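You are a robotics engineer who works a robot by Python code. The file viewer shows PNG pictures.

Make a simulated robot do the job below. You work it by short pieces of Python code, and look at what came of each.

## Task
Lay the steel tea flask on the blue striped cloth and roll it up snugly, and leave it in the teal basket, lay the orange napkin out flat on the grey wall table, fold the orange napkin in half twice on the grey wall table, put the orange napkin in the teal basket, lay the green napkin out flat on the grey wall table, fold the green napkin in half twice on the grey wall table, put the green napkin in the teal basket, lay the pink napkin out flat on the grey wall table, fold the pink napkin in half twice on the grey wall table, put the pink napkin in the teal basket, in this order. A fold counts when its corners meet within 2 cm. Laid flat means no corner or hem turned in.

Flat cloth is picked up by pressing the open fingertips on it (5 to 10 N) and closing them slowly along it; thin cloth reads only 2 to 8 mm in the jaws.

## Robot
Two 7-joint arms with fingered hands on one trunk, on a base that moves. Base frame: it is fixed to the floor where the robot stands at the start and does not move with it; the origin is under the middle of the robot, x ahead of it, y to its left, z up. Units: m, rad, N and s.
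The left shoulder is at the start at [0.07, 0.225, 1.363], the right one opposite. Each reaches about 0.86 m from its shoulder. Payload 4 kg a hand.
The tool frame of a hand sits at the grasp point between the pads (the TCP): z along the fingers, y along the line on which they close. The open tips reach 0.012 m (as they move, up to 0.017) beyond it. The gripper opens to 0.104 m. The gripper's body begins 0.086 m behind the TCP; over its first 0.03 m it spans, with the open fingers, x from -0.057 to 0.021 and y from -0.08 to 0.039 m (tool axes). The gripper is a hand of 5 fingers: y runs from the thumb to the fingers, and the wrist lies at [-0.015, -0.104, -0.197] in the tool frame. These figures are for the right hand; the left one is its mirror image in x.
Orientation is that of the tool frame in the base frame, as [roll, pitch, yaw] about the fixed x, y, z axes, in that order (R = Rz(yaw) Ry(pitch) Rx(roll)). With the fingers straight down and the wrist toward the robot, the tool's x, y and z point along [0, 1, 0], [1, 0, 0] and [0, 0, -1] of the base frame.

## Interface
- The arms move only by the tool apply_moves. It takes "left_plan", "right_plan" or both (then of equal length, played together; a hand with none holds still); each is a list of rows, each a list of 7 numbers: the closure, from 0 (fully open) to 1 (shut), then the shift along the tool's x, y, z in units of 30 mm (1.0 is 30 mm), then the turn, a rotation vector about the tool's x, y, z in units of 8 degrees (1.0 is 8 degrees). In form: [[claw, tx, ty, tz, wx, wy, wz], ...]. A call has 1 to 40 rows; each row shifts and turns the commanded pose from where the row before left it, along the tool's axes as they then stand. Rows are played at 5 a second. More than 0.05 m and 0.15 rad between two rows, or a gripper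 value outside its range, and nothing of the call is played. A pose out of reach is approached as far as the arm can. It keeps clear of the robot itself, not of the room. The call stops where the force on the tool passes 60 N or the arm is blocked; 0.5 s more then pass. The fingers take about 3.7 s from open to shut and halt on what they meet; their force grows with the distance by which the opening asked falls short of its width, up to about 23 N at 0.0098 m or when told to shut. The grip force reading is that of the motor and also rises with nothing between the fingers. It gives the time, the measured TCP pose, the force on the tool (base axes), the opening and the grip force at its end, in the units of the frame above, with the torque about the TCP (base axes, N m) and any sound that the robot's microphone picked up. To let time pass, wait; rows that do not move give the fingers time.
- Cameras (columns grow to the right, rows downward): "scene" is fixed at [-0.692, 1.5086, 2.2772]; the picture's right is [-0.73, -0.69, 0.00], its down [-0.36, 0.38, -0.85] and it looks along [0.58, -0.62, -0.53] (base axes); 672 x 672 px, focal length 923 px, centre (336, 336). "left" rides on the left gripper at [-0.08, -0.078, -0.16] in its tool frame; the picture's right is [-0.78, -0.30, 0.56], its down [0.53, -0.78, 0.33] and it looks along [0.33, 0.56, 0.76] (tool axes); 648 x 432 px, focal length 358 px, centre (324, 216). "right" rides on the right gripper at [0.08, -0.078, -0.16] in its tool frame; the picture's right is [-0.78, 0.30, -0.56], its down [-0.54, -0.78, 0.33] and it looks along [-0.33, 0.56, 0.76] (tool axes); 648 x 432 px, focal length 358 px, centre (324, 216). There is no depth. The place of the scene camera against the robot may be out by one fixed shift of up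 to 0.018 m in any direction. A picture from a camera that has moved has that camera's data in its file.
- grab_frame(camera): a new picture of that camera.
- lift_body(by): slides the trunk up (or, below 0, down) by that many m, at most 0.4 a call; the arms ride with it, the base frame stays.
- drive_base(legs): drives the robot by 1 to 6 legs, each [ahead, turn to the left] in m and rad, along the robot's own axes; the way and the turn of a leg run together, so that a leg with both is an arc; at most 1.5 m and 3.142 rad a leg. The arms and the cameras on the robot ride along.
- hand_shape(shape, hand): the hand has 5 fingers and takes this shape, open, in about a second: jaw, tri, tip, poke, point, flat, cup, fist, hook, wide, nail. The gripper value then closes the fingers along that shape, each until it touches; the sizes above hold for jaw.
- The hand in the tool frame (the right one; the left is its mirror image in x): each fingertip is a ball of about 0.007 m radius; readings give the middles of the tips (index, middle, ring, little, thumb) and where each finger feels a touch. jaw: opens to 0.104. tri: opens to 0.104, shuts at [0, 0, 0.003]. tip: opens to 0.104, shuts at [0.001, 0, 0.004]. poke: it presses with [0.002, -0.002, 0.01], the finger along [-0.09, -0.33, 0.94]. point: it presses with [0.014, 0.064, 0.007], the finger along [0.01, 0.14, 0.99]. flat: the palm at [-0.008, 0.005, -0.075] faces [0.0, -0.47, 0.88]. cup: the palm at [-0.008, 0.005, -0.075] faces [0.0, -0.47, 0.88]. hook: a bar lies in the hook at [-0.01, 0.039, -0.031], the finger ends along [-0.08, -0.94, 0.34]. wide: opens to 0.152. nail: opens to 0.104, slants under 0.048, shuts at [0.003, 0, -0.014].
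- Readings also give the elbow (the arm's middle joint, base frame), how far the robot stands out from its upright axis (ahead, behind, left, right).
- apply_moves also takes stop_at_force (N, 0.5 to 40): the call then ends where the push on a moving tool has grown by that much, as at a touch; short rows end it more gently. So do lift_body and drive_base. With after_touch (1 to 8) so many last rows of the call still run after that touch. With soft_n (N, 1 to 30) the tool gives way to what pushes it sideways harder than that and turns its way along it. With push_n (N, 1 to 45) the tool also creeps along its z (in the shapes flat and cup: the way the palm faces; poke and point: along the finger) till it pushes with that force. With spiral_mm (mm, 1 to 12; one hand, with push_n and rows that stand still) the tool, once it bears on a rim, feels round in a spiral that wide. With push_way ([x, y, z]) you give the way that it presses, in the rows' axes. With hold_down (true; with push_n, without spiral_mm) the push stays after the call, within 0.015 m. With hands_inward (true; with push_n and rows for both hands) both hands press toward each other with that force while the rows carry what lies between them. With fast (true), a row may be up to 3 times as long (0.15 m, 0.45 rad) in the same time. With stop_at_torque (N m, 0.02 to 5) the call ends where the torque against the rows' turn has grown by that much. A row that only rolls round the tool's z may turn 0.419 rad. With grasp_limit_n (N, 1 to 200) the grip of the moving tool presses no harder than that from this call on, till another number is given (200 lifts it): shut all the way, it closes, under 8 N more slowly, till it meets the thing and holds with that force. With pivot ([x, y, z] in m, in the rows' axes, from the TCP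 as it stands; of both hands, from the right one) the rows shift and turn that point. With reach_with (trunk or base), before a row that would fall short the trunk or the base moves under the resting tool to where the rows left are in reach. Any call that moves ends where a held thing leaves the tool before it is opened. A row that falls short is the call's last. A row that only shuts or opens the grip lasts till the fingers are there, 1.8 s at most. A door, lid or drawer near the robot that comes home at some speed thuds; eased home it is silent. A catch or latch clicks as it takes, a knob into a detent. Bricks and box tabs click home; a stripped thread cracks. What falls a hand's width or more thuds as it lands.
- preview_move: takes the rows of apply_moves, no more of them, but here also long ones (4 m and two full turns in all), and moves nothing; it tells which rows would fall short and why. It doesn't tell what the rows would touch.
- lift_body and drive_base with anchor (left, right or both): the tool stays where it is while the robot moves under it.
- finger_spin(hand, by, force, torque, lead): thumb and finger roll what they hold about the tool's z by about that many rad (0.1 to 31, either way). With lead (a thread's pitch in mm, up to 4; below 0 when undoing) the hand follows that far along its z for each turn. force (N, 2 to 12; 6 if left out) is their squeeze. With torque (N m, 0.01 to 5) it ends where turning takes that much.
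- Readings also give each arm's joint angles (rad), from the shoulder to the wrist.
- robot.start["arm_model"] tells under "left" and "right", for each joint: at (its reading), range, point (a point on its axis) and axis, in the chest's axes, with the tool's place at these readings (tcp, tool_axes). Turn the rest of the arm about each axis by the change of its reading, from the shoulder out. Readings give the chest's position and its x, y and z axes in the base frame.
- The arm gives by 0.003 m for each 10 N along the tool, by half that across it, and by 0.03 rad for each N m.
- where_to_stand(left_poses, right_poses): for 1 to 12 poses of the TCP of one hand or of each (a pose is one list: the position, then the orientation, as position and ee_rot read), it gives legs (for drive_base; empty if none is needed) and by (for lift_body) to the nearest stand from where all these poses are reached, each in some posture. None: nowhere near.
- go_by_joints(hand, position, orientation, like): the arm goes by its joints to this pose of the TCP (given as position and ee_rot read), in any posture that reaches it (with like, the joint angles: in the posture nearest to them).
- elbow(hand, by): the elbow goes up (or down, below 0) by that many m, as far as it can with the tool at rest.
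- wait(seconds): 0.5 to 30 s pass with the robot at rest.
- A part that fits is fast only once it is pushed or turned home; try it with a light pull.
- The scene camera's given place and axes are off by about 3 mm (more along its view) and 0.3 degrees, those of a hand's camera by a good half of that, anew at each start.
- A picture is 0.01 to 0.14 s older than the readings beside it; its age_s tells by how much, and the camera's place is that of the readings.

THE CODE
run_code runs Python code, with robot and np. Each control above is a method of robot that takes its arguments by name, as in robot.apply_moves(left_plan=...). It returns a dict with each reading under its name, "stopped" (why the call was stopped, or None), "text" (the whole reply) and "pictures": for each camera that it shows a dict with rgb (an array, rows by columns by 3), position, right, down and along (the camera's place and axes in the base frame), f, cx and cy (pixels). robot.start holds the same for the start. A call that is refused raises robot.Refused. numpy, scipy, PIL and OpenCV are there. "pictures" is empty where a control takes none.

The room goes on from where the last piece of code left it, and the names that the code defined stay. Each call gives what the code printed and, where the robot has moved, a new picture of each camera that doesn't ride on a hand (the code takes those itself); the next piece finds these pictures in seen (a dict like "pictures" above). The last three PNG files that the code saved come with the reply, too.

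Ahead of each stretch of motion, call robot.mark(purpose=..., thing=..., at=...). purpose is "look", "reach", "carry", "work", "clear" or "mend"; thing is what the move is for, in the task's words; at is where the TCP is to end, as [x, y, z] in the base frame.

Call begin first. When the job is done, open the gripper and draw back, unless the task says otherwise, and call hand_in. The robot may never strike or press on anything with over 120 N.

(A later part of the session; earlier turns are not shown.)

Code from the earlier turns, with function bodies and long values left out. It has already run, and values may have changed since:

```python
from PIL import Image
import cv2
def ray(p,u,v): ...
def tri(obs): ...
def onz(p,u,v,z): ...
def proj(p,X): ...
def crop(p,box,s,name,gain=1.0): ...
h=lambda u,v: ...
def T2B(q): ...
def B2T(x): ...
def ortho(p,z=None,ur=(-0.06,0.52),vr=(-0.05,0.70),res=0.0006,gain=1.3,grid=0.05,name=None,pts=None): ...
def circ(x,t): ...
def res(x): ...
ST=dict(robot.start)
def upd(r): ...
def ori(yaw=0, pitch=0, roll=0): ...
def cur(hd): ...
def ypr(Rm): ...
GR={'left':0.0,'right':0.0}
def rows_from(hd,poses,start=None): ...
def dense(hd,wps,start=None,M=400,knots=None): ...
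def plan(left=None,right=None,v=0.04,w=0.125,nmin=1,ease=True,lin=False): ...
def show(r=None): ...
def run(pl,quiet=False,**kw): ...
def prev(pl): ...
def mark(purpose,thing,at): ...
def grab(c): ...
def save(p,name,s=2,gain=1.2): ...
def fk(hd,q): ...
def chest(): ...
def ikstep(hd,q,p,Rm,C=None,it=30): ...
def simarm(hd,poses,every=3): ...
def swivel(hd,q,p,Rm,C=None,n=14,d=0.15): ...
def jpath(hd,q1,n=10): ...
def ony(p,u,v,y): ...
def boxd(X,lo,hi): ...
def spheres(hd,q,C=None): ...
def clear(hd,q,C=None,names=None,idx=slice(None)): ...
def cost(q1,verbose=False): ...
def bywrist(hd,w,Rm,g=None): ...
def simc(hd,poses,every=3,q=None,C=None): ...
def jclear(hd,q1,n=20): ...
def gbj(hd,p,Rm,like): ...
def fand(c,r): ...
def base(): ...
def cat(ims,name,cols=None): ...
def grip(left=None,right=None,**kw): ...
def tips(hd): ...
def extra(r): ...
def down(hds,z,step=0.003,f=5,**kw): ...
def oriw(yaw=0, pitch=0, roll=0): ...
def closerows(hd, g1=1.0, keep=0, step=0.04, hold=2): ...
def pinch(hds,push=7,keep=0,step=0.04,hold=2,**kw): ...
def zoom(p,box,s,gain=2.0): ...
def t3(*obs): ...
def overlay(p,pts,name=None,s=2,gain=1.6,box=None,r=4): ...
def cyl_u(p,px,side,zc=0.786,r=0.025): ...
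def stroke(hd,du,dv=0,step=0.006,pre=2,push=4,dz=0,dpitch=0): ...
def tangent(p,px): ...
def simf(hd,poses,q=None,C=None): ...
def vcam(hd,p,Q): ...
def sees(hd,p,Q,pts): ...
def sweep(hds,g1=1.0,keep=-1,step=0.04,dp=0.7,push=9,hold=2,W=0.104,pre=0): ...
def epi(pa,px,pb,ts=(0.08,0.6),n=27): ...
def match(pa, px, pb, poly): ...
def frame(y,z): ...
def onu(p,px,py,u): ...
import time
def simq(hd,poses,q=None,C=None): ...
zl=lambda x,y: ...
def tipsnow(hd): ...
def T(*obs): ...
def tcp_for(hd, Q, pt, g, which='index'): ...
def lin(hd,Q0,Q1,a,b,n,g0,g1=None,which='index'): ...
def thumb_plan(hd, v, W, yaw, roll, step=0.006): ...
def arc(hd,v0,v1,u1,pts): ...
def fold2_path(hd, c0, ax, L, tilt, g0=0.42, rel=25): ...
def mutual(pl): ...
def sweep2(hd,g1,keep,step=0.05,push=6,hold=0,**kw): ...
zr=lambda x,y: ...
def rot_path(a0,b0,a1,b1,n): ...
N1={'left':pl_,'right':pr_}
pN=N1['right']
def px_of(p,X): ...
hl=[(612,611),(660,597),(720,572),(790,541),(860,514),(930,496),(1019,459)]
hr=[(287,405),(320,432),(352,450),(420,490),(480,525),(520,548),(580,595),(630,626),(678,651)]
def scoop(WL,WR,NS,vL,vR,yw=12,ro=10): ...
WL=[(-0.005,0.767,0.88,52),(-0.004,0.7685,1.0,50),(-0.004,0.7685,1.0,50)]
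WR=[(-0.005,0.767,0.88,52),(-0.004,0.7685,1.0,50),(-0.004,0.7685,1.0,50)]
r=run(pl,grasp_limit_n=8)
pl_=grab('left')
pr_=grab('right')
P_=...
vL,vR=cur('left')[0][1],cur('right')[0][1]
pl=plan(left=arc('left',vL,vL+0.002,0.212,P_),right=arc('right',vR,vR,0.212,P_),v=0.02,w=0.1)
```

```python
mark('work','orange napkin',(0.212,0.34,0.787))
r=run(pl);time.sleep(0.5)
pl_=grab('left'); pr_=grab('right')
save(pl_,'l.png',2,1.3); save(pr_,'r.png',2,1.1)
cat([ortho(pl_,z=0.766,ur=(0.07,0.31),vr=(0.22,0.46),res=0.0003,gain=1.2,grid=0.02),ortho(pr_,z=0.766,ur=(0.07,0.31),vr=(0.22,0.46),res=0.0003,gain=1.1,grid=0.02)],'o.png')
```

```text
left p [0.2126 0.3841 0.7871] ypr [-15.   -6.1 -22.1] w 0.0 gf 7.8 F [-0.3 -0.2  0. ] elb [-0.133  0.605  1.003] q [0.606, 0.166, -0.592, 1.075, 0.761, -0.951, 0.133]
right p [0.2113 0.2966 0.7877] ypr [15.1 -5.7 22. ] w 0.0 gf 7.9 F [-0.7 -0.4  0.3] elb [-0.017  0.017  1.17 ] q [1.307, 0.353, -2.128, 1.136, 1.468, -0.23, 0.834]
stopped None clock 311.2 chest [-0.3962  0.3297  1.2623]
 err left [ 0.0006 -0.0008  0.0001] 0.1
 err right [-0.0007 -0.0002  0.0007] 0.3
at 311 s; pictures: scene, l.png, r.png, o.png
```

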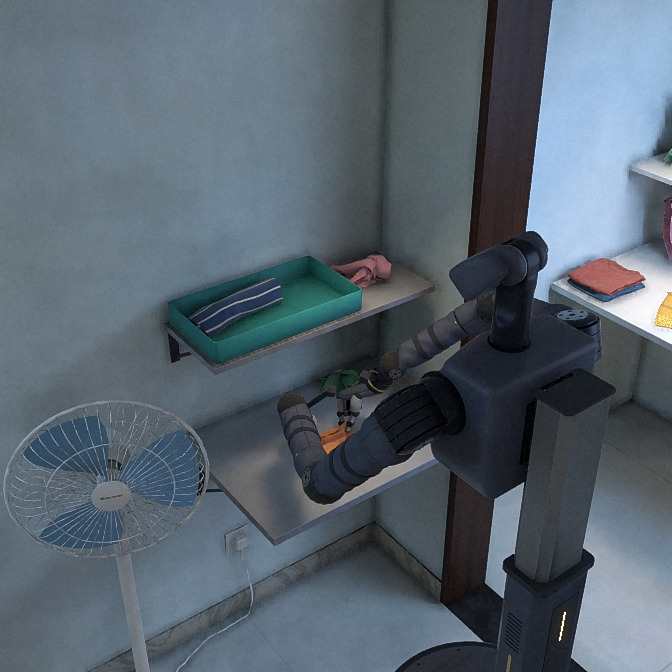

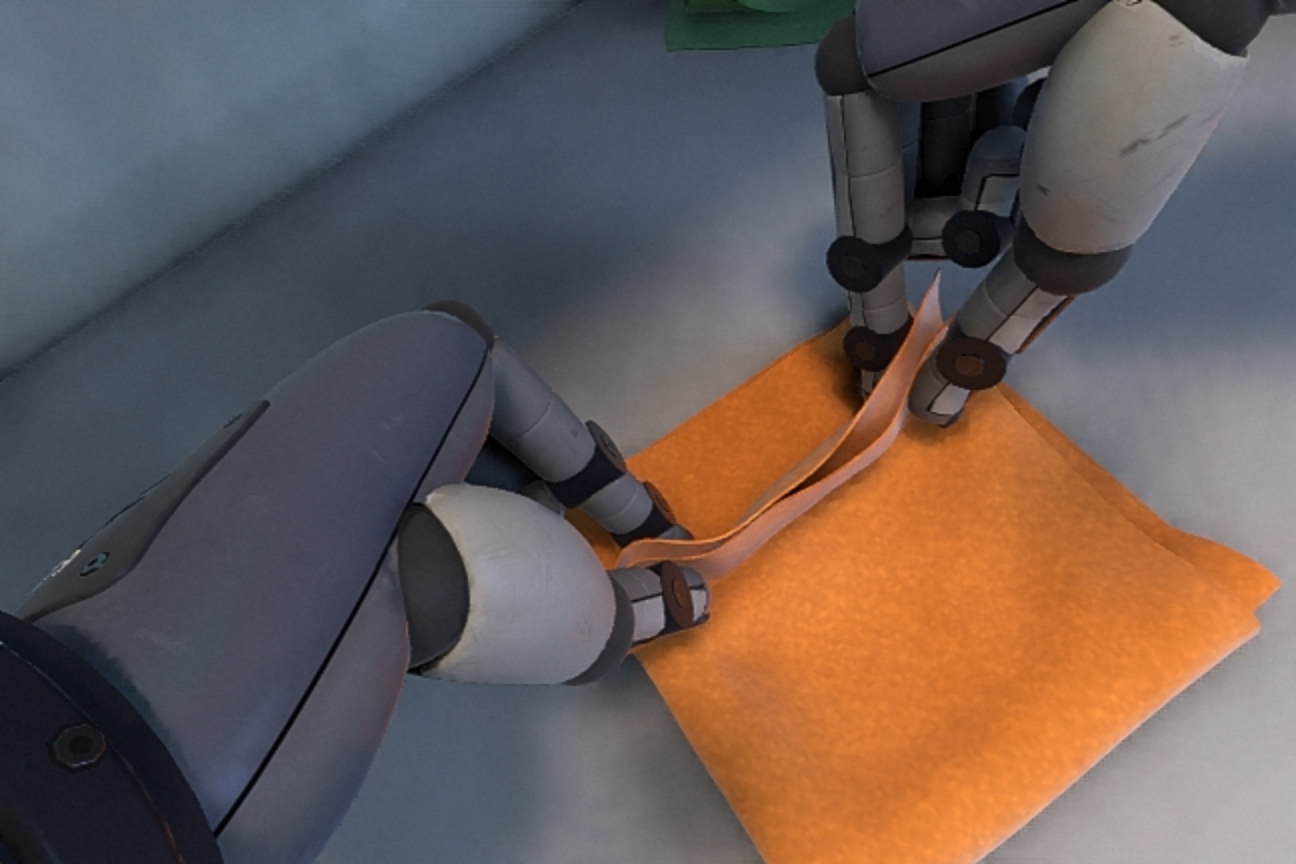

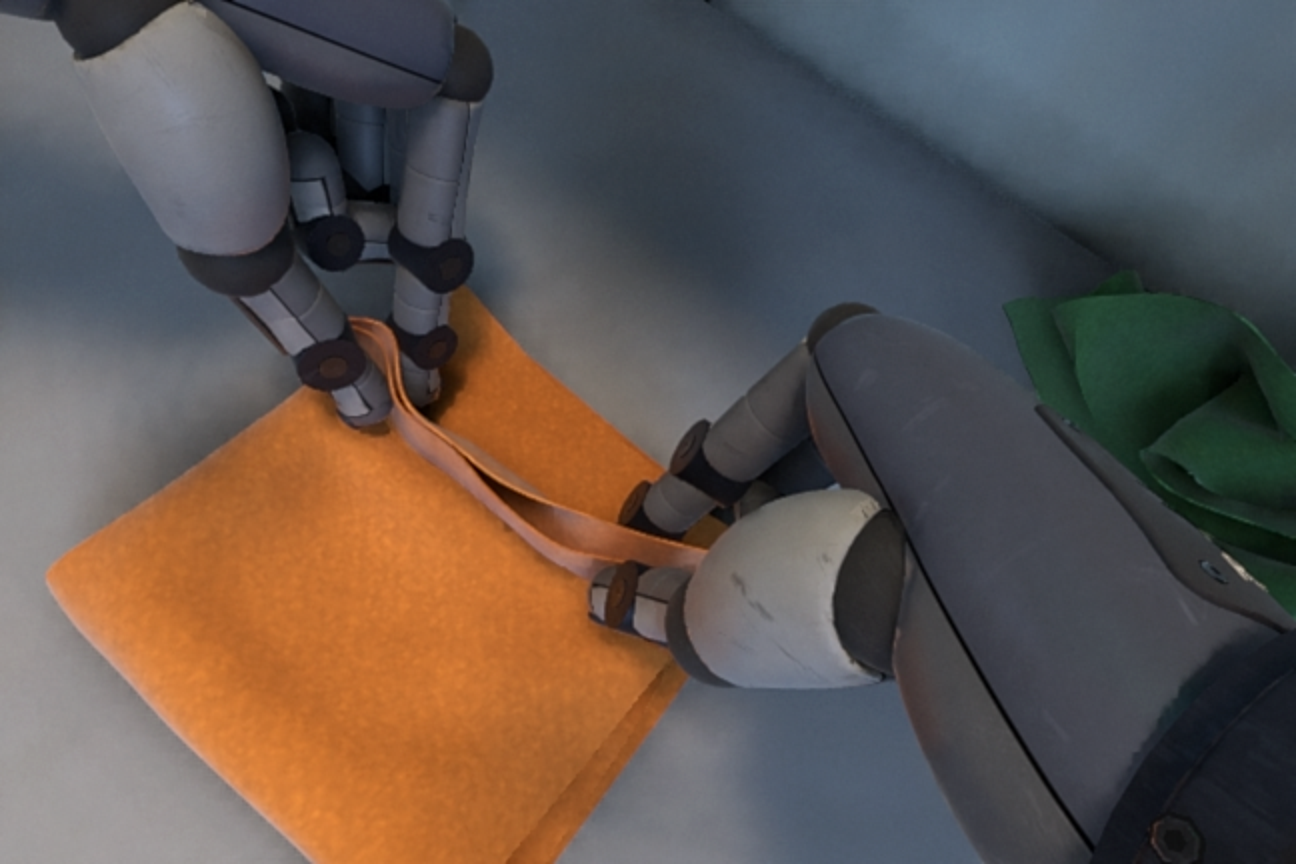

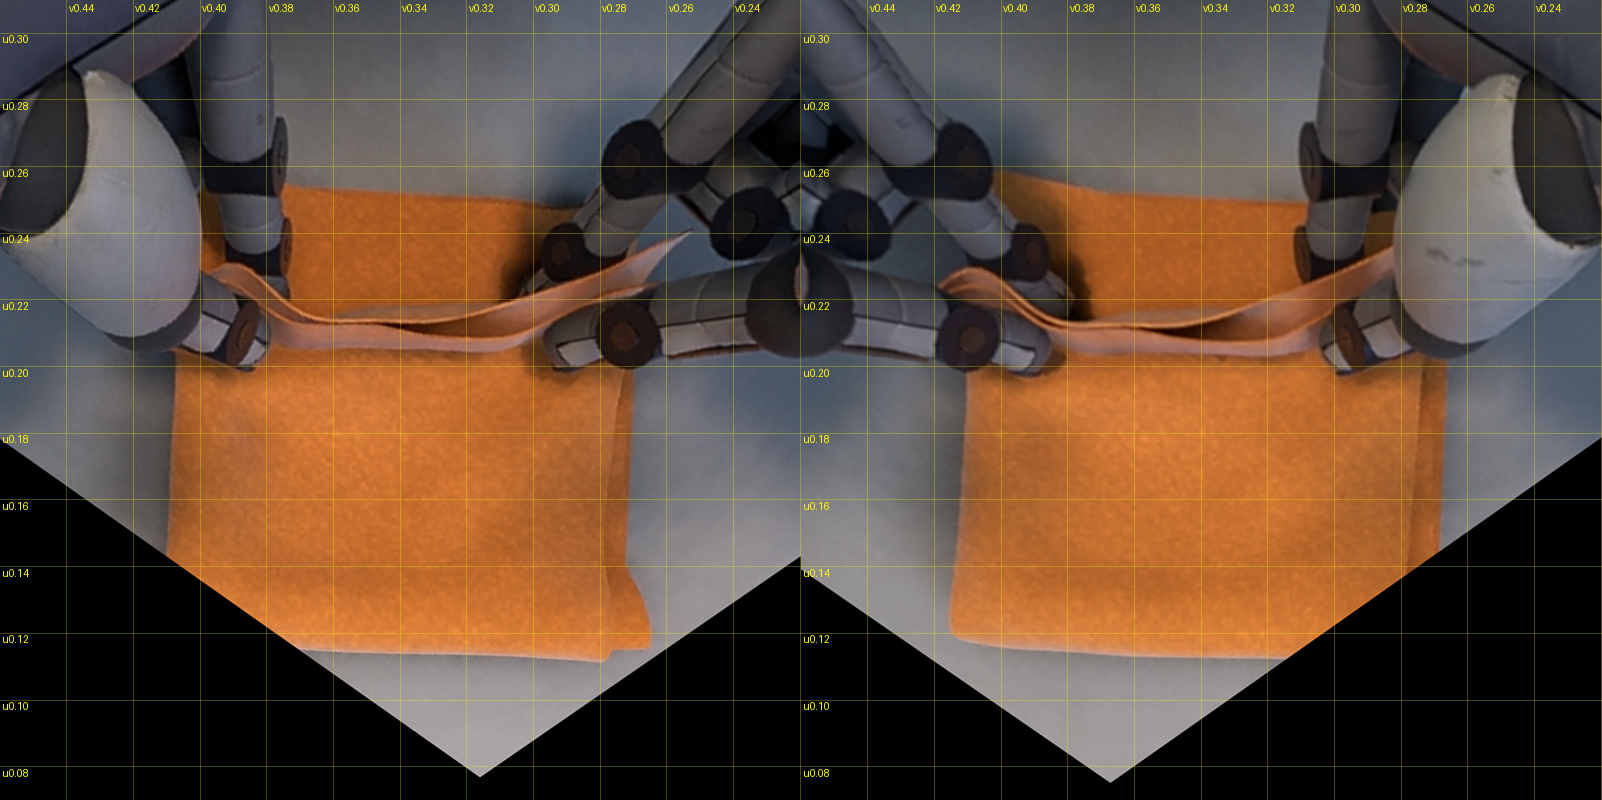

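```python
def release(hds,du,yw,ro,dv=(0,0),back=(-0.06,0.08),spread=0.02):
    pl={}
    for k,hd in enumerate(hds):
        s=1 if hd=='left' else -1
        p,Qc=cur(hd);t=tips(hd)[4];Q1=ori(-yw*s,-10,-ro*s);Q2=ori(-yw*s,0,-(ro-3)*s)
        a=t+[du[k],dv[k],-0.002];b=a+[-0.002,0,0.002];c=a+[-0.004,0.004*s,0.016]
        pl[hd]=lin(hd,Qc,Q1,t,a,3,1,1,'thumb')+lin(hd,Q1,Q1,a,b,3,0.85,0.55,'thumb')+lin(hd,Q1,Q1,b,c,2,0.55,0.5,'thumb')+lin(hd,Q1,Q2,c,a+[back[0],spread*s,back[1]],4,0.5,0.5,'thumb')
    return pl
pl=release(('left','right'),(0.011,0.009),15,22,back=(-0.07,0.075),spread=0.04)
if prev(pl):
    mark('clear','orange napkin',pl['right'][-1][0])
    r=run(pl);time.sleep(1.0)
    pl_=grab('left'); pr_=grab('right');G1={'left':pl_,'right':pr_}
    save(pl_,'l.png',2,1.3); save(pr_,'r.png',2,1.1)
    cat([ortho(pl_,z=0.768,ur=(0.07,0.31),vr=(0.22,0.46),res=0.0003,gain=1.2,grid=0.02),ortho(pr_,z=0.768,ur=(0.07,0.31),vr=(0.22,0.46),res=0.0003,gain=1.1,grid=0.02)],'o.png')
```

```text
12 rows: ['every row is in reach']
left p [0.1779 0.4182 0.8599] ypr [-15.1   0.1 -19.1] w 0.0515 gf 0.0 F [-0.4 -0.3 -0.2] elb [-0.176  0.66   0.99 ] q [0.469, 0.337, -0.55, 1.56, 0.648, -1.087, 0.335]
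right p [0.1752 0.2638 0.8616] ypr [14.8 -0.3 19. ] w 0.0502 gf 0.1 F [ 1.2 -2.1  1.2] elb [-0.046 -0.066  1.201] q [1.375, 0.632, -1.988, 1.609, 0.737, -0.464, 1.424]
stopped None clock 314.9 chest [-0.3955  0.3303  1.2629]
 err left [-0.0001 -0.0001  0.0001] 0.1
 err right [-0.0003  0.0001  0.0009] 0.3
at 315 s; pictures: scene, l.png, r.png, o.png
```

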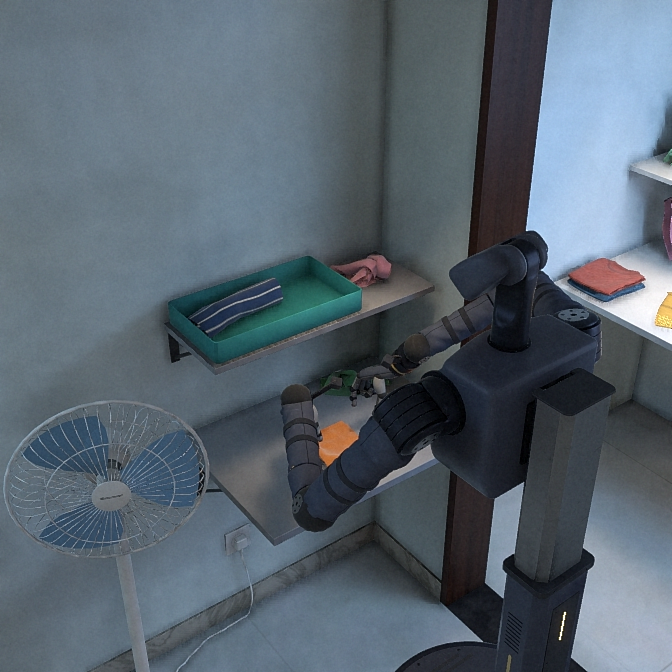

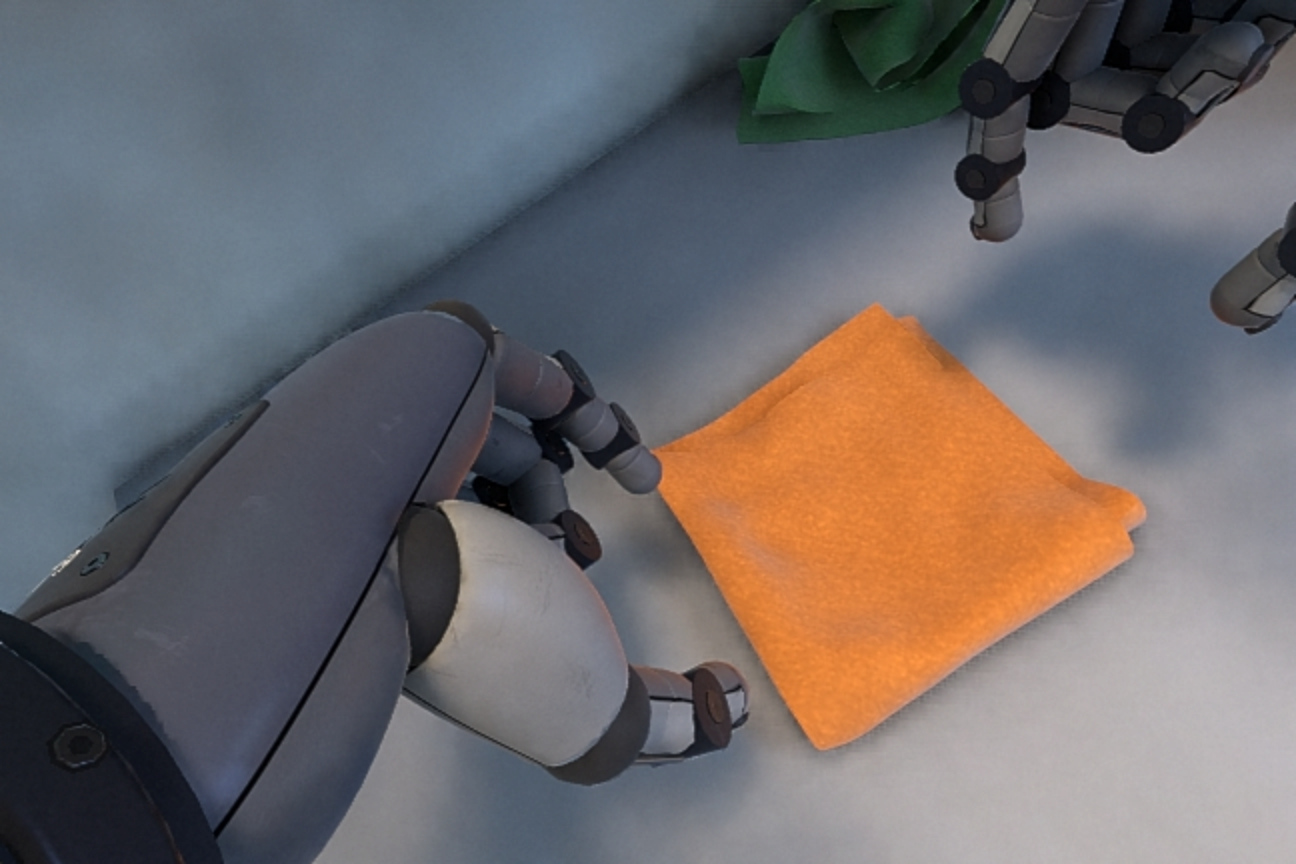

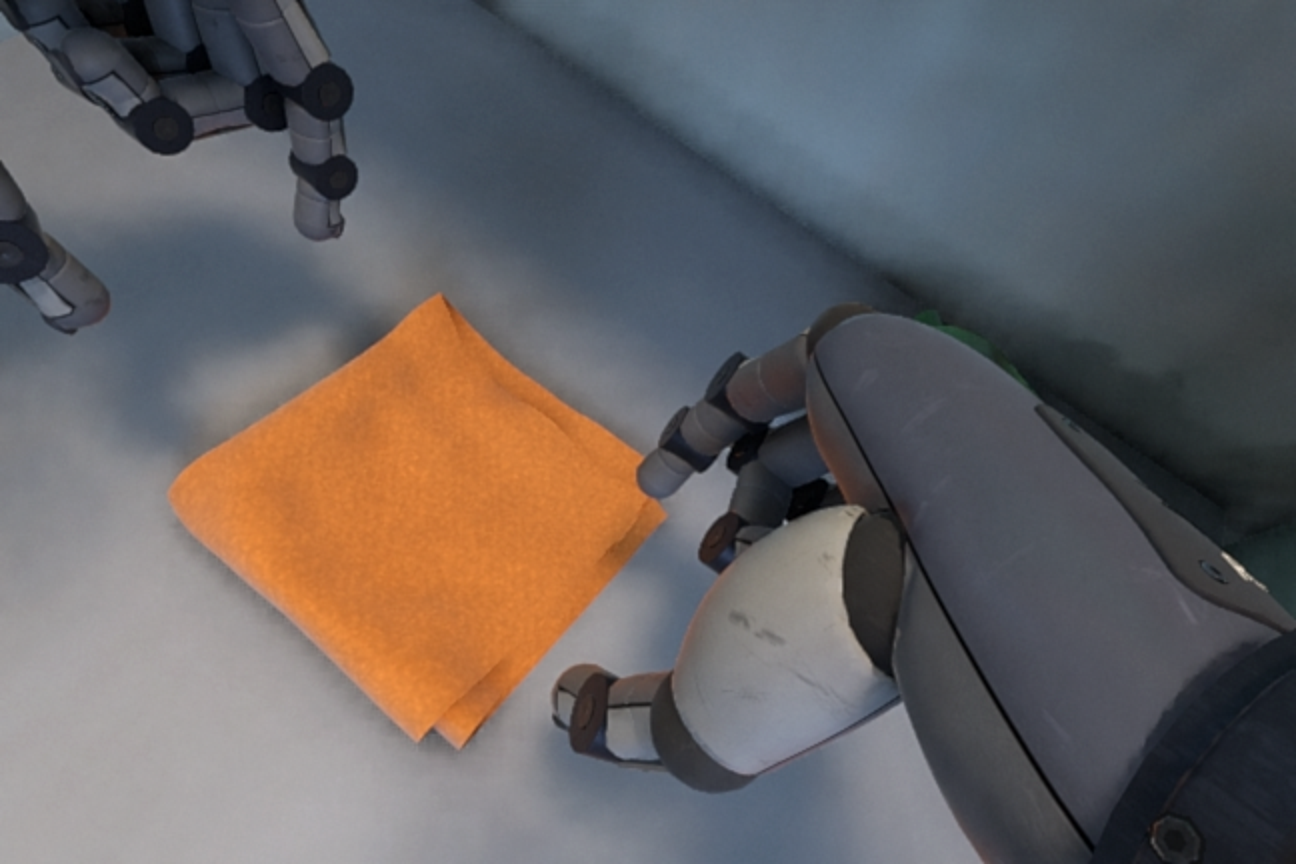

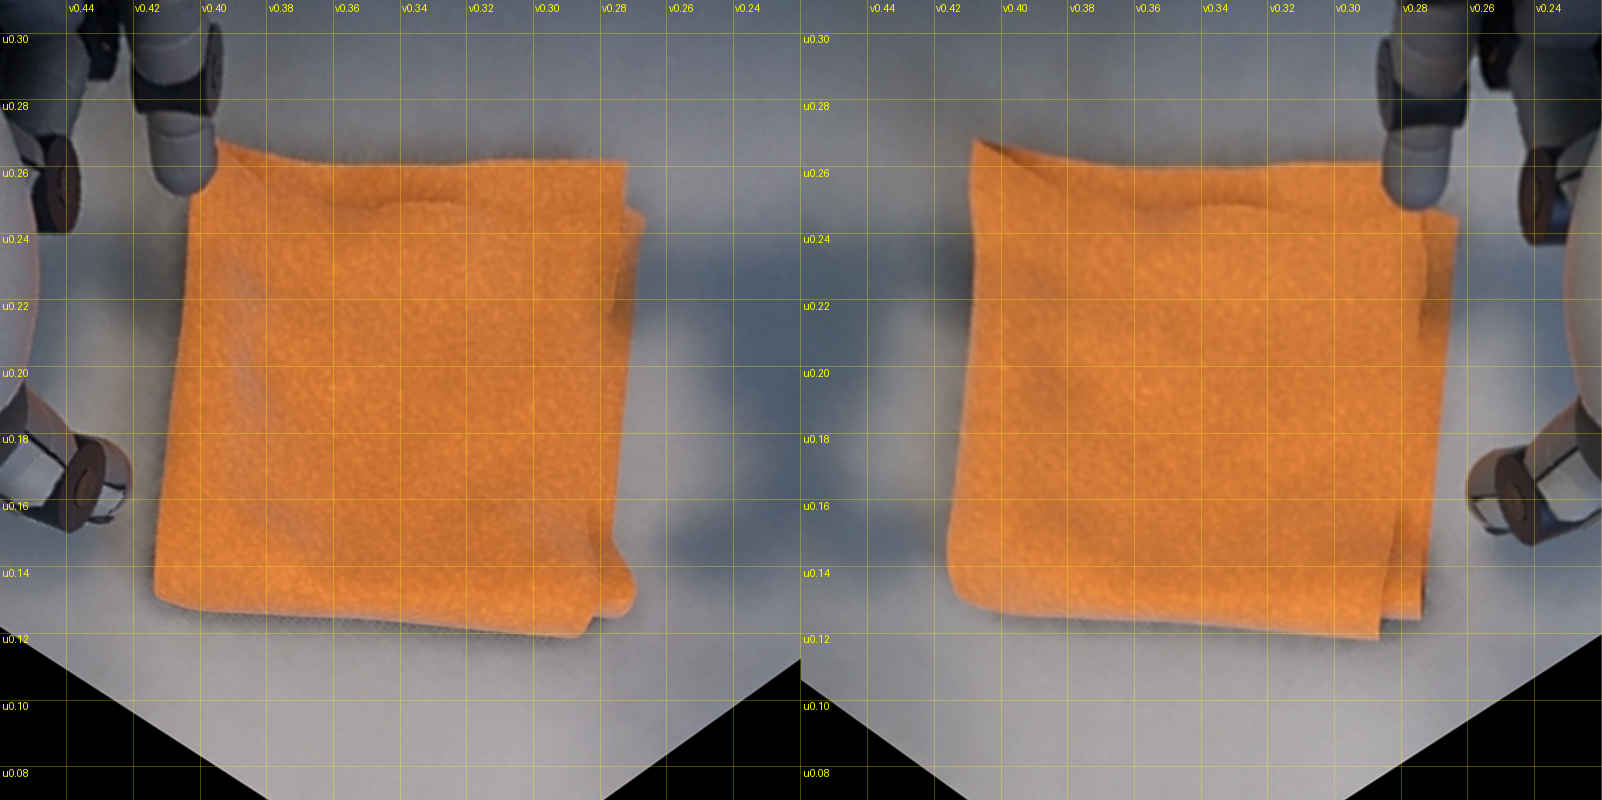

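```python
Sx=grab('scene')
cat([zoom(pl_,(405,140,495,210),9,1.3),zoom(pr_,(275,215,365,285),9,1.3),zoom(pl_,(315,190,405,260),9,1.3),zoom(pr_,(195,135,285,205),9,1.3)],'z.png',2)
zoom(Sx,(305,410,375,470),12,1.2).save('s.png')
```

```text
at 315 s; pictures: z.png, s.png
```

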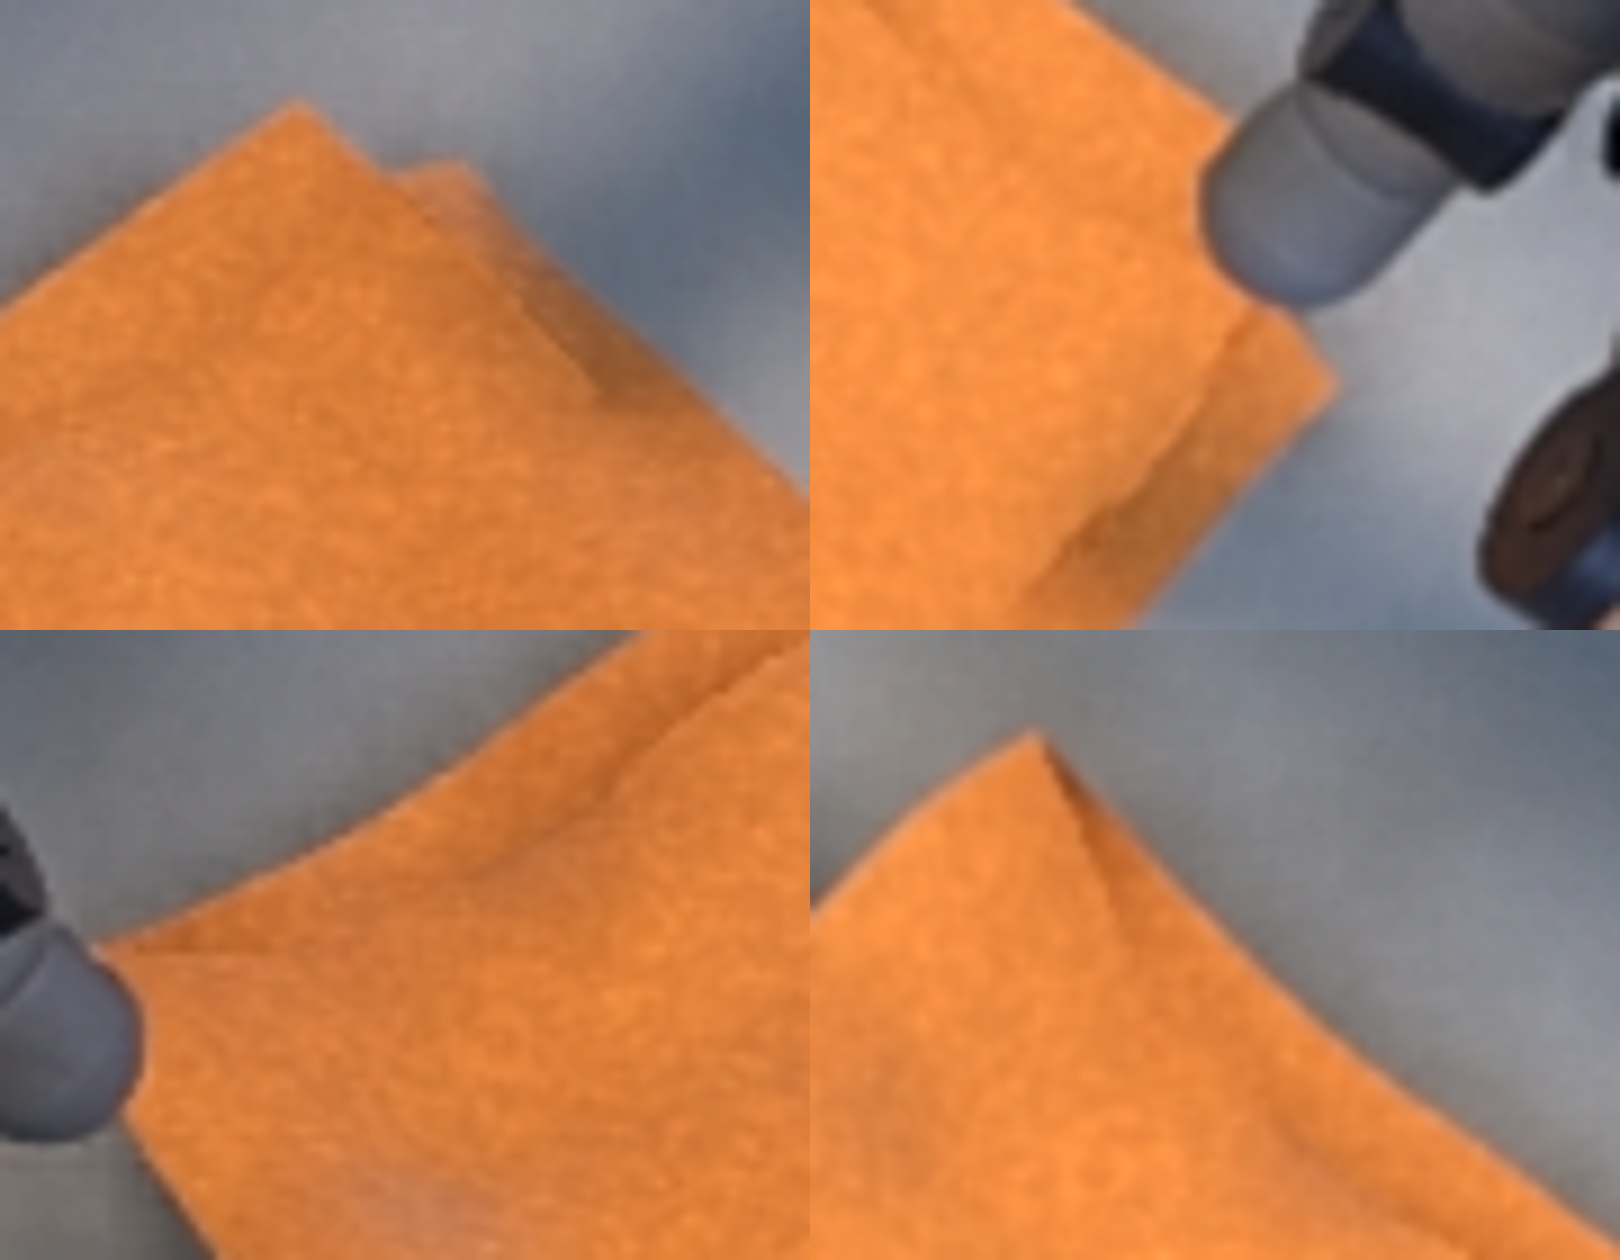

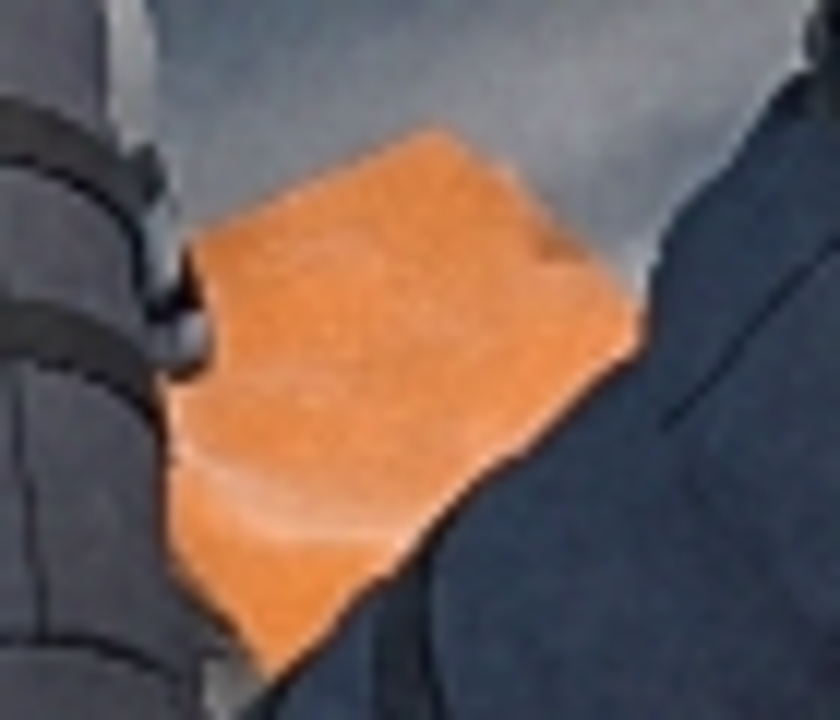

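```python
pl=plan(right=[((0.125,0.30,0.825),ori(8,-4,8),0.65)],left=[((0.13,0.47,0.86),ori(-30,5,-15),0.5)],v=0.025)
mutual(pl)
Qs,e,elb,mn=simq('right',pl['right']);print(np.round(Qs[-1],2),np.round(elb,2),mn)
if prev(pl):
    mark('reach','orange napkin',(0.13,0.335,0.78))
    r=run(pl)
    pl_=grab('left'); pr_=grab('right');G2={'left':pl_,'right':pr_}
    def around(p,X,w=40,s=10,gain=1.3):
        c=proj(p,T2B(np.array(X,float)));x0,y0=int(c[0]-w),int(c[1]-w*0.75);print('box',x0,y0,s);return zoom(p,(x0,y0,x0+2*w,y0+int(1.5*w)),s,gain)
    cat([around(pl_,(0.245,0.275,0.77)),around(pr_,(0.245,0.275,0.77))],'z.png')
    save(pr_,'r.png',2,1.1)
```

```text
between arms 0.091
[ 1.28  0.47 -1.95  1.67  0.58 -0.88  1.63] [-0.04 -0.02  1.17] {'wall': 0.067, 'back': 0.209, 'shelf': 0.094, 'basket': 0.118, 'table': 0.049, 'fan': 0.399}
4 rows: ['every row is in reach']
left p [0.1299 0.4712 0.8595] ypr [-30.    4.8 -15.1] w 0.0515 gf 0.0 F [-0.3 -0.7 -0.3] elb [-0.219  0.724  1.   ] q [0.358, 0.552, -0.522, 1.712, 0.904, -1.012, 0.03]
right p [0.1261 0.3003 0.8249] ypr [ 8.  -3.8  8.1] w 0.0353 gf 0.0 F [ 2.4 -2.2  1.5] elb [-0.03 -0.02  1.17] q [1.286, 0.476, -1.96, 1.693, 0.555, -0.887, 1.651]
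stopped None clock 316.8 chest [-0.3958  0.3302  1.2619]
 err left [-0.0001  0.0012 -0.0005] 0.2
 err right [ 0.0011  0.0003 -0.0001] 0.3
box 370 77 10
box 338 167 10
at 317 s; pictures: scene, z.png, r.png
```

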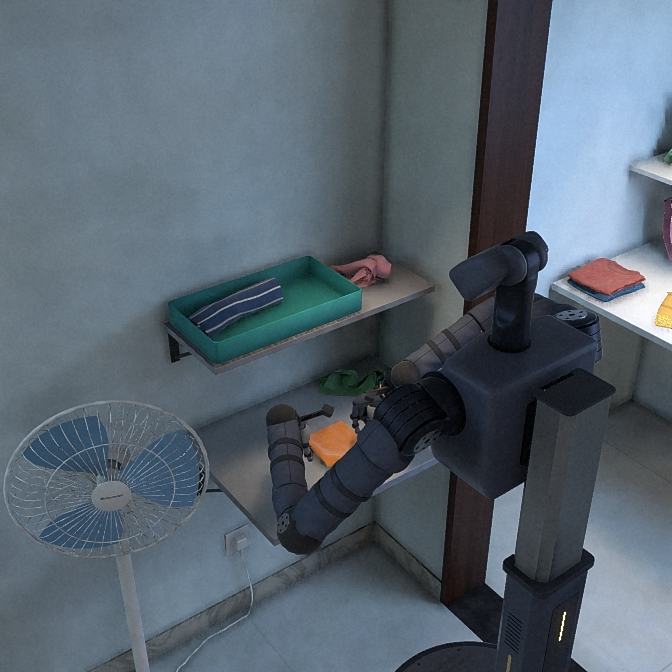

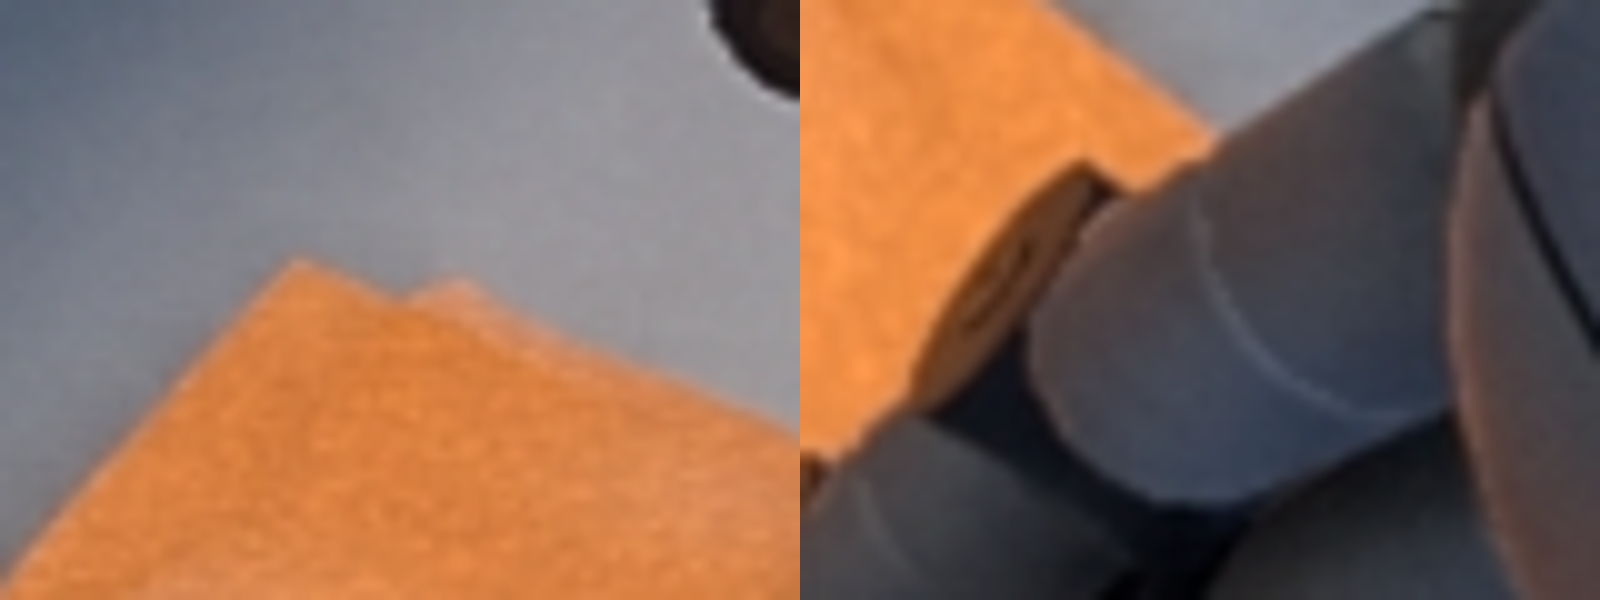

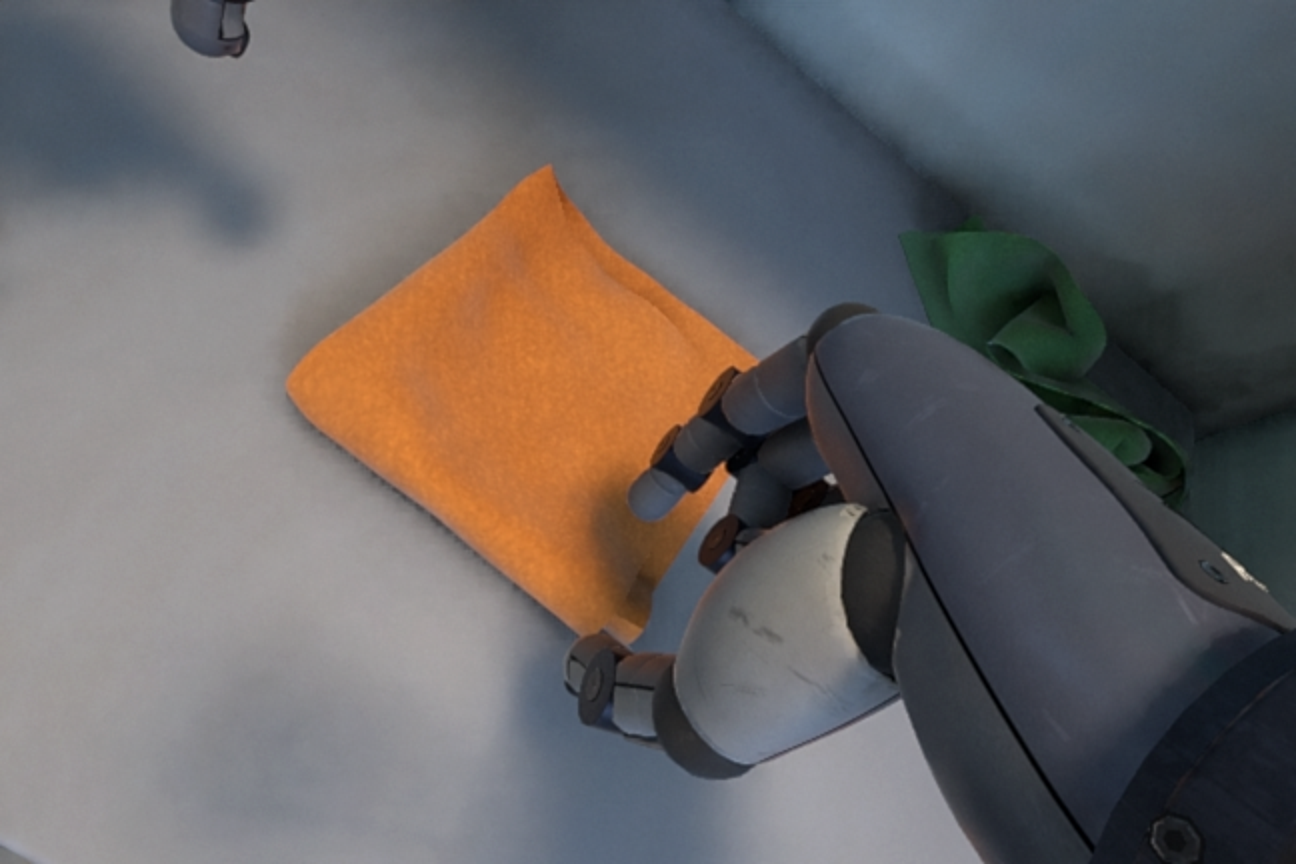

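```python
print('B',T((G1['left'],438.1,151.1),(pl_,370+30.0,77+25.8)))
print('A',T((G1['left'],456.4,157.8),(pl_,370+46.3,77+27.8),(G1['right'],333.7,257.6)))
print('A',T((G1['left'],456.4,157.8),(G1['right'],333.7,257.6)))
print('crease tip top',T((G1['right'],195+(1037-810)/9,135+(732-630)/9),(pr_,275.3,82.5),(G1['left'],315+95/9,190+(943-630)/9)))
for z in (0.768,0.772,0.776,0.78): print(z,B2T(onz(G1['left'],438.1,151.1,z)),B2T(onz(pl_,400,102.8,z)),' hem pt',B2T(onz(G1['right'],275+(1228-810)/9,215+120/9,z)),B2T(onz(G1['right'],275+(1260-810)/9,215+308/9,z)))
def enh(im,g=4):
    a=np.asarray(im).astype(float);L=a.mean(2);b=cv2.GaussianBlur(L,(0,0),25);s=cv2.GaussianBlur(L,(0,0),3)
    return Image.fromarray(np.clip(128+(s-b)*g*3,0,255).astype(np.uint8)).convert('RGB')
ims=[ortho(p,z=0.773,ur=(0.20,0.28),vr=(0.25,0.35),res=0.00018,gain=1.1,grid=0) for p in (G1['left'],G1['right'],pl_)]
cat([enh(i) for i in ims],'z.png')
```

```text
B (array([0.2621, 0.2715, 0.767 ]), array([0.0002, 0.0002]))
A (array([0.2484, 0.2629, 0.7614]), array([0.0001, 0.0002, 0.0001]))
A (array([0.2483, 0.2629, 0.7616]), array([0., 0.]))
crease tip top (array([0.2545, 0.3968, 0.7898]), array([0.    , 0.0005, 0.0005]))
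0.768 [0.2617 0.2722 0.768 ] [0.2611 0.2722 0.768 ]  hem pt [0.2613 0.2869 0.768 ] [0.2463 0.2733 0.768 ]
0.772 [0.2592 0.2743 0.772 ] [0.2576 0.2755 0.772 ]  hem pt [0.2589 0.2866 0.772 ] [0.2441 0.2732 0.772 ]
0.776 [0.2568 0.2765 0.776 ] [0.2541 0.2787 0.776 ]  hem pt [0.2564 0.2864 0.776 ] [0.2418 0.2731 0.776 ]
0.78 [0.2544 0.2786 0.78  ] [0.2506 0.282  0.78  ]  hem pt [0.2539 0.2861 0.78  ] [0.2396 0.273  0.78  ]
at 317 s; pictures: z.png
```

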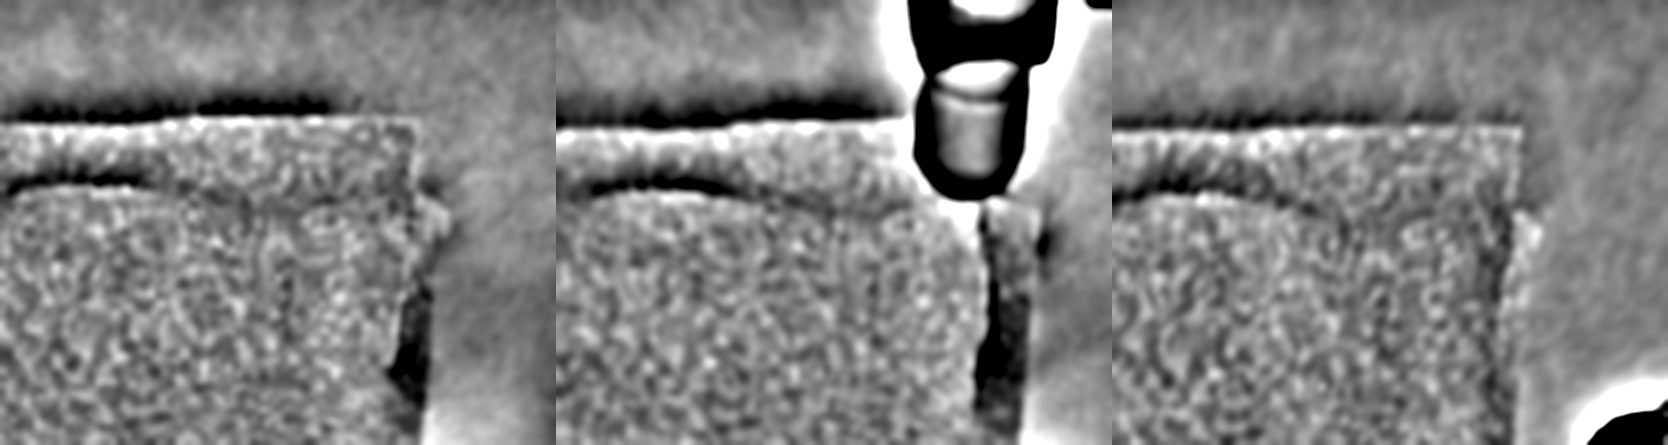

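```python
gL,gR=0.68,0.68
QLp=ori(-6,0,-14);QRp=ori(55,-10,5)
iLp=np.array([0.243,0.387,0.779]);iRp=np.array([0.2405,0.2635,0.770])
pl1=plan(left=[(tcp_for('left',QLp,iLp+[-0.01,0.01,0.04],gL),QLp,gL),(tcp_for('left',QLp,iLp,gL),QLp,gL)],
         right=[(tcp_for('right',ori(45,-8,6),iRp+[-0.012,-0.002,0.04],gR),ori(45,-8,6),gR),(tcp_for('right',QRp,iRp+[0,0,0.012],gR),QRp,gR)],v=0.022)
QLd=ori(-45,-9,-8);iLd=np.array([0.172,0.293,0.777])
seq={'left':pl1['left']+lin('left',QLp,QLp,iLp,iLp+[0,0,0.025],2,gL)+lin('left',QLp,QLd,iLp+[0,0,0.025],iLd+[0,0,0.025],5,gL)+lin('left',QLd,QLd,iLd+[0,0,0.025],iLd,2,gL),
     'right':pl1['right']+lin('right',QRp,QRp,iRp,iRp,9,gR)}
for hd in seq:
    Qs,e,elb,mn=simq(hd,seq[hd]);print(hd,e,np.round(Qs[-1],2),np.round(elb,2),mn)
mutual(pl1);mutual(seq);prev(seq)
```

```text
left 8.053319920254255e-06 [ 0.69  0.07 -0.83  1.07  0.75 -1.09 -0.17] [-0.12  0.57  1.02] {'wall': 0.282, 'back': 0.161, 'shelf': 0.061, 'basket': 0.083, 'table': 0.003, 'fan': 0.106}
right 0.00018097516868323805 [ 1.21  0.26 -1.89  0.73  2.06 -0.68 -0.68] [-0.02  0.05  1.14] {'wall': 0.056, 'back': 0.151, 'shelf': 0.023, 'basket': 0.066, 'table': -0.005, 'fan': 0.408}
between arms 0.063
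between arms -0.01
18 rows: ['every row is in reach']
at 317 s; pictures: scene
```

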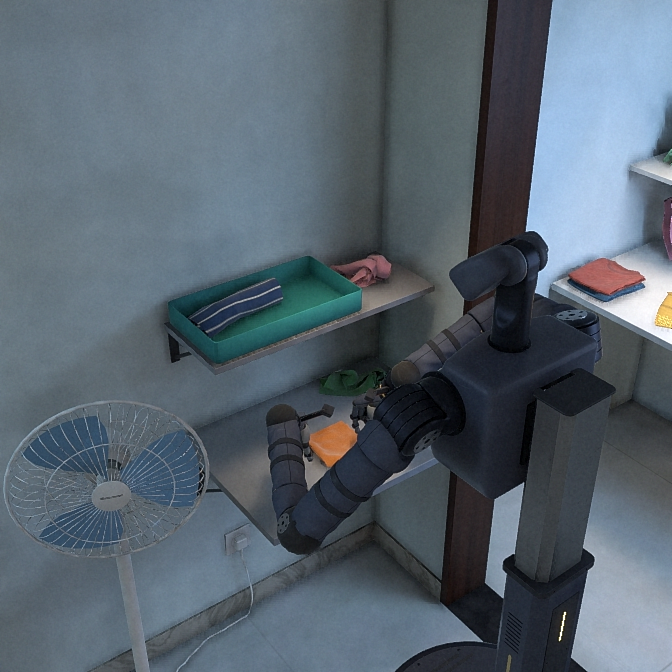

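```python
def both_clear(pL,QL_,pR,QR_):
    qL=ST['left_joint angles'];qR=ST['right_joint angles']
    for hd,p,Q in (('left',pL,QL_),('right',pR,QR_)):
        pl=plan(**{hd:[(p,Q,0.6)]});Qs,e,elb,mn=simq(hd,pl[hd])
        if hd=='left':qL,eL_,mL=Qs[-1],e,mn
        else:qR,eR_,mR=Qs[-1],e,mn
    a,b=spheres('left',qL,None)[:2],spheres('right',qR,None)[:2]
    D=np.linalg.norm(a[0][:,None]-b[0][None],axis=2)-a[1][:,None]-b[1][None]
    return round(D.min(),3),round(max(eL_,eR_),4),mR['shelf'],mR['wall'],round(qR[5],2)
for yr,rr in [(30,25),(45,20),(55,15),(20,35)]:
    for yl,rl in [(-20,-30),(-45,-20),(-10,-38)]:
        QRp=ori(yr,-10,rr);QLd=ori(yl,-9,rl)
        print((yr,rr),(yl,rl),both_clear(tcp_for('left',QLd,iLd,gL),QLd,tcp_for('right',QRp,iRp,gR),QRp))
```

```text
(30, 25) (-20, -30) (np.float64(0.026), np.float64(0.0002), 0.061, 0.054, np.float64(-0.72))
(30, 25) (-45, -20) (np.float64(0.008), np.float64(0.0002), 0.061, 0.054, np.float64(-0.72))
(30, 25) (-10, -38) (np.float64(0.037), np.float64(0.0002), 0.061, 0.054, np.float64(-0.72))
(45, 20) (-20, -30) (np.float64(0.017), np.float64(0.0001), 0.046, 0.059, np.float64(-0.93))
(45, 20) (-45, -20) (np.float64(0.001), np.float64(0.0001), 0.046, 0.059, np.float64(-0.93))
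(45, 20) (-10, -38) (np.float64(0.028), np.float64(0.0001), 0.046, 0.059, np.float64(-0.93))
(55, 15) (-20, -30) (np.float64(0.009), np.float64(0.0003), 0.038, 0.063, np.float64(-1.03))
(55, 15) (-45, -20) (np.float64(-0.007), np.float64(0.0003), 0.038, 0.063, np.float64(-1.03))
(55, 15) (-10, -38) (np.float64(0.02), np.float64(0.0003), 0.038, 0.063, np.float64(-1.03))
(20, 35) (-20, -30) (np.float64(0.035), np.float64(0.0002), 0.085, 0.05, np.float64(-0.74))
(20, 35) (-45, -20) (np.float64(0.016), np.float64(0.0002), 0.085, 0.05, np.float64(-0.74))
(20, 35) (-10, -38) (np.float64(0.041), np.float64(0.0002), 0.085, 0.05, np.float64(-0.74))
at 317 s; pictures: none, as the robot has not moved
```

```python
QLp=ori(-4,0,-20);QRp=ori(28,-10,27);QLd=ori(-15,-9,-32)
pl1=plan(left=[(tcp_for('left',QLp,iLp+[-0.012,0.012,0.04],gL),QLp,gL),(tcp_for('left',QLp,iLp,gL),QLp,gL)],
         right=[(tcp_for('right',ori(24,-8,22),iRp+[-0.015,0.0,0.04],gR),ori(24,-8,22),gR),(tcp_for('right',QRp,iRp+[0,-0.001,0.014],gR),QRp,gR)],v=0.022)
if prev(pl1):
    mark('work','orange napkin',pl1['left'][-1][0])
    r=run(pl1,quiet=True)
    way=[float(x) for x in cur('left')[1].T@np.array([0,0,-1.0])]
    r=grip(left=[gL]*5,push_n=6,push_way=way);print(tips('left')[[0,4]])
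    a=tips('left')[0]
    pl=plan(left=[(tcp_for('left',QLp,a+[0,0.002,0.025],gL),QLp,gL),(tcp_for('left',QLd,iLd+[0.008,0.015,0.03],gL),QLd,gL),(tcp_for('left',QLd,iLd+[0,0,0.012],gL),QLd,gL)],v=0.022)
    mutual(pl)
    r=run(pl,quiet=True)
    pl_=grab('left'); pr_=grab('right')
    save(pl_,'l.png',2,1.2); save(pr_,'r.png',2,1.1)
```

```text
9 rows: ['every row is in reach']
left p [0.22   0.3888 0.7747] ypr [ -4.5   0.4 -20.1] w 0.0238 gf 1.2 F [ 0.8 -1.   4.1] elb [-0.159  0.61   0.985] q [0.511, 0.183, -0.63, 1.187, 0.463, -0.801, 0.494]
right p [0.2212 0.2484 0.7908] ypr [ 27.7 -10.   26.9] w 0.0346 gf 0.0 F [ 2.3 -2.4  1.4] elb [-0.04   0.008  1.119] q [1.101, 0.384, -1.646, 0.796, 2.101, -0.689, -0.328]
stopped None clock 320.9 chest [-0.3963  0.3302  1.2623]
[[0.2377 0.3858 0.7709]
 [0.201  0.3899 0.7718]]
between arms 0.029
at 322 s; pictures: scene, l.png, r.png
```

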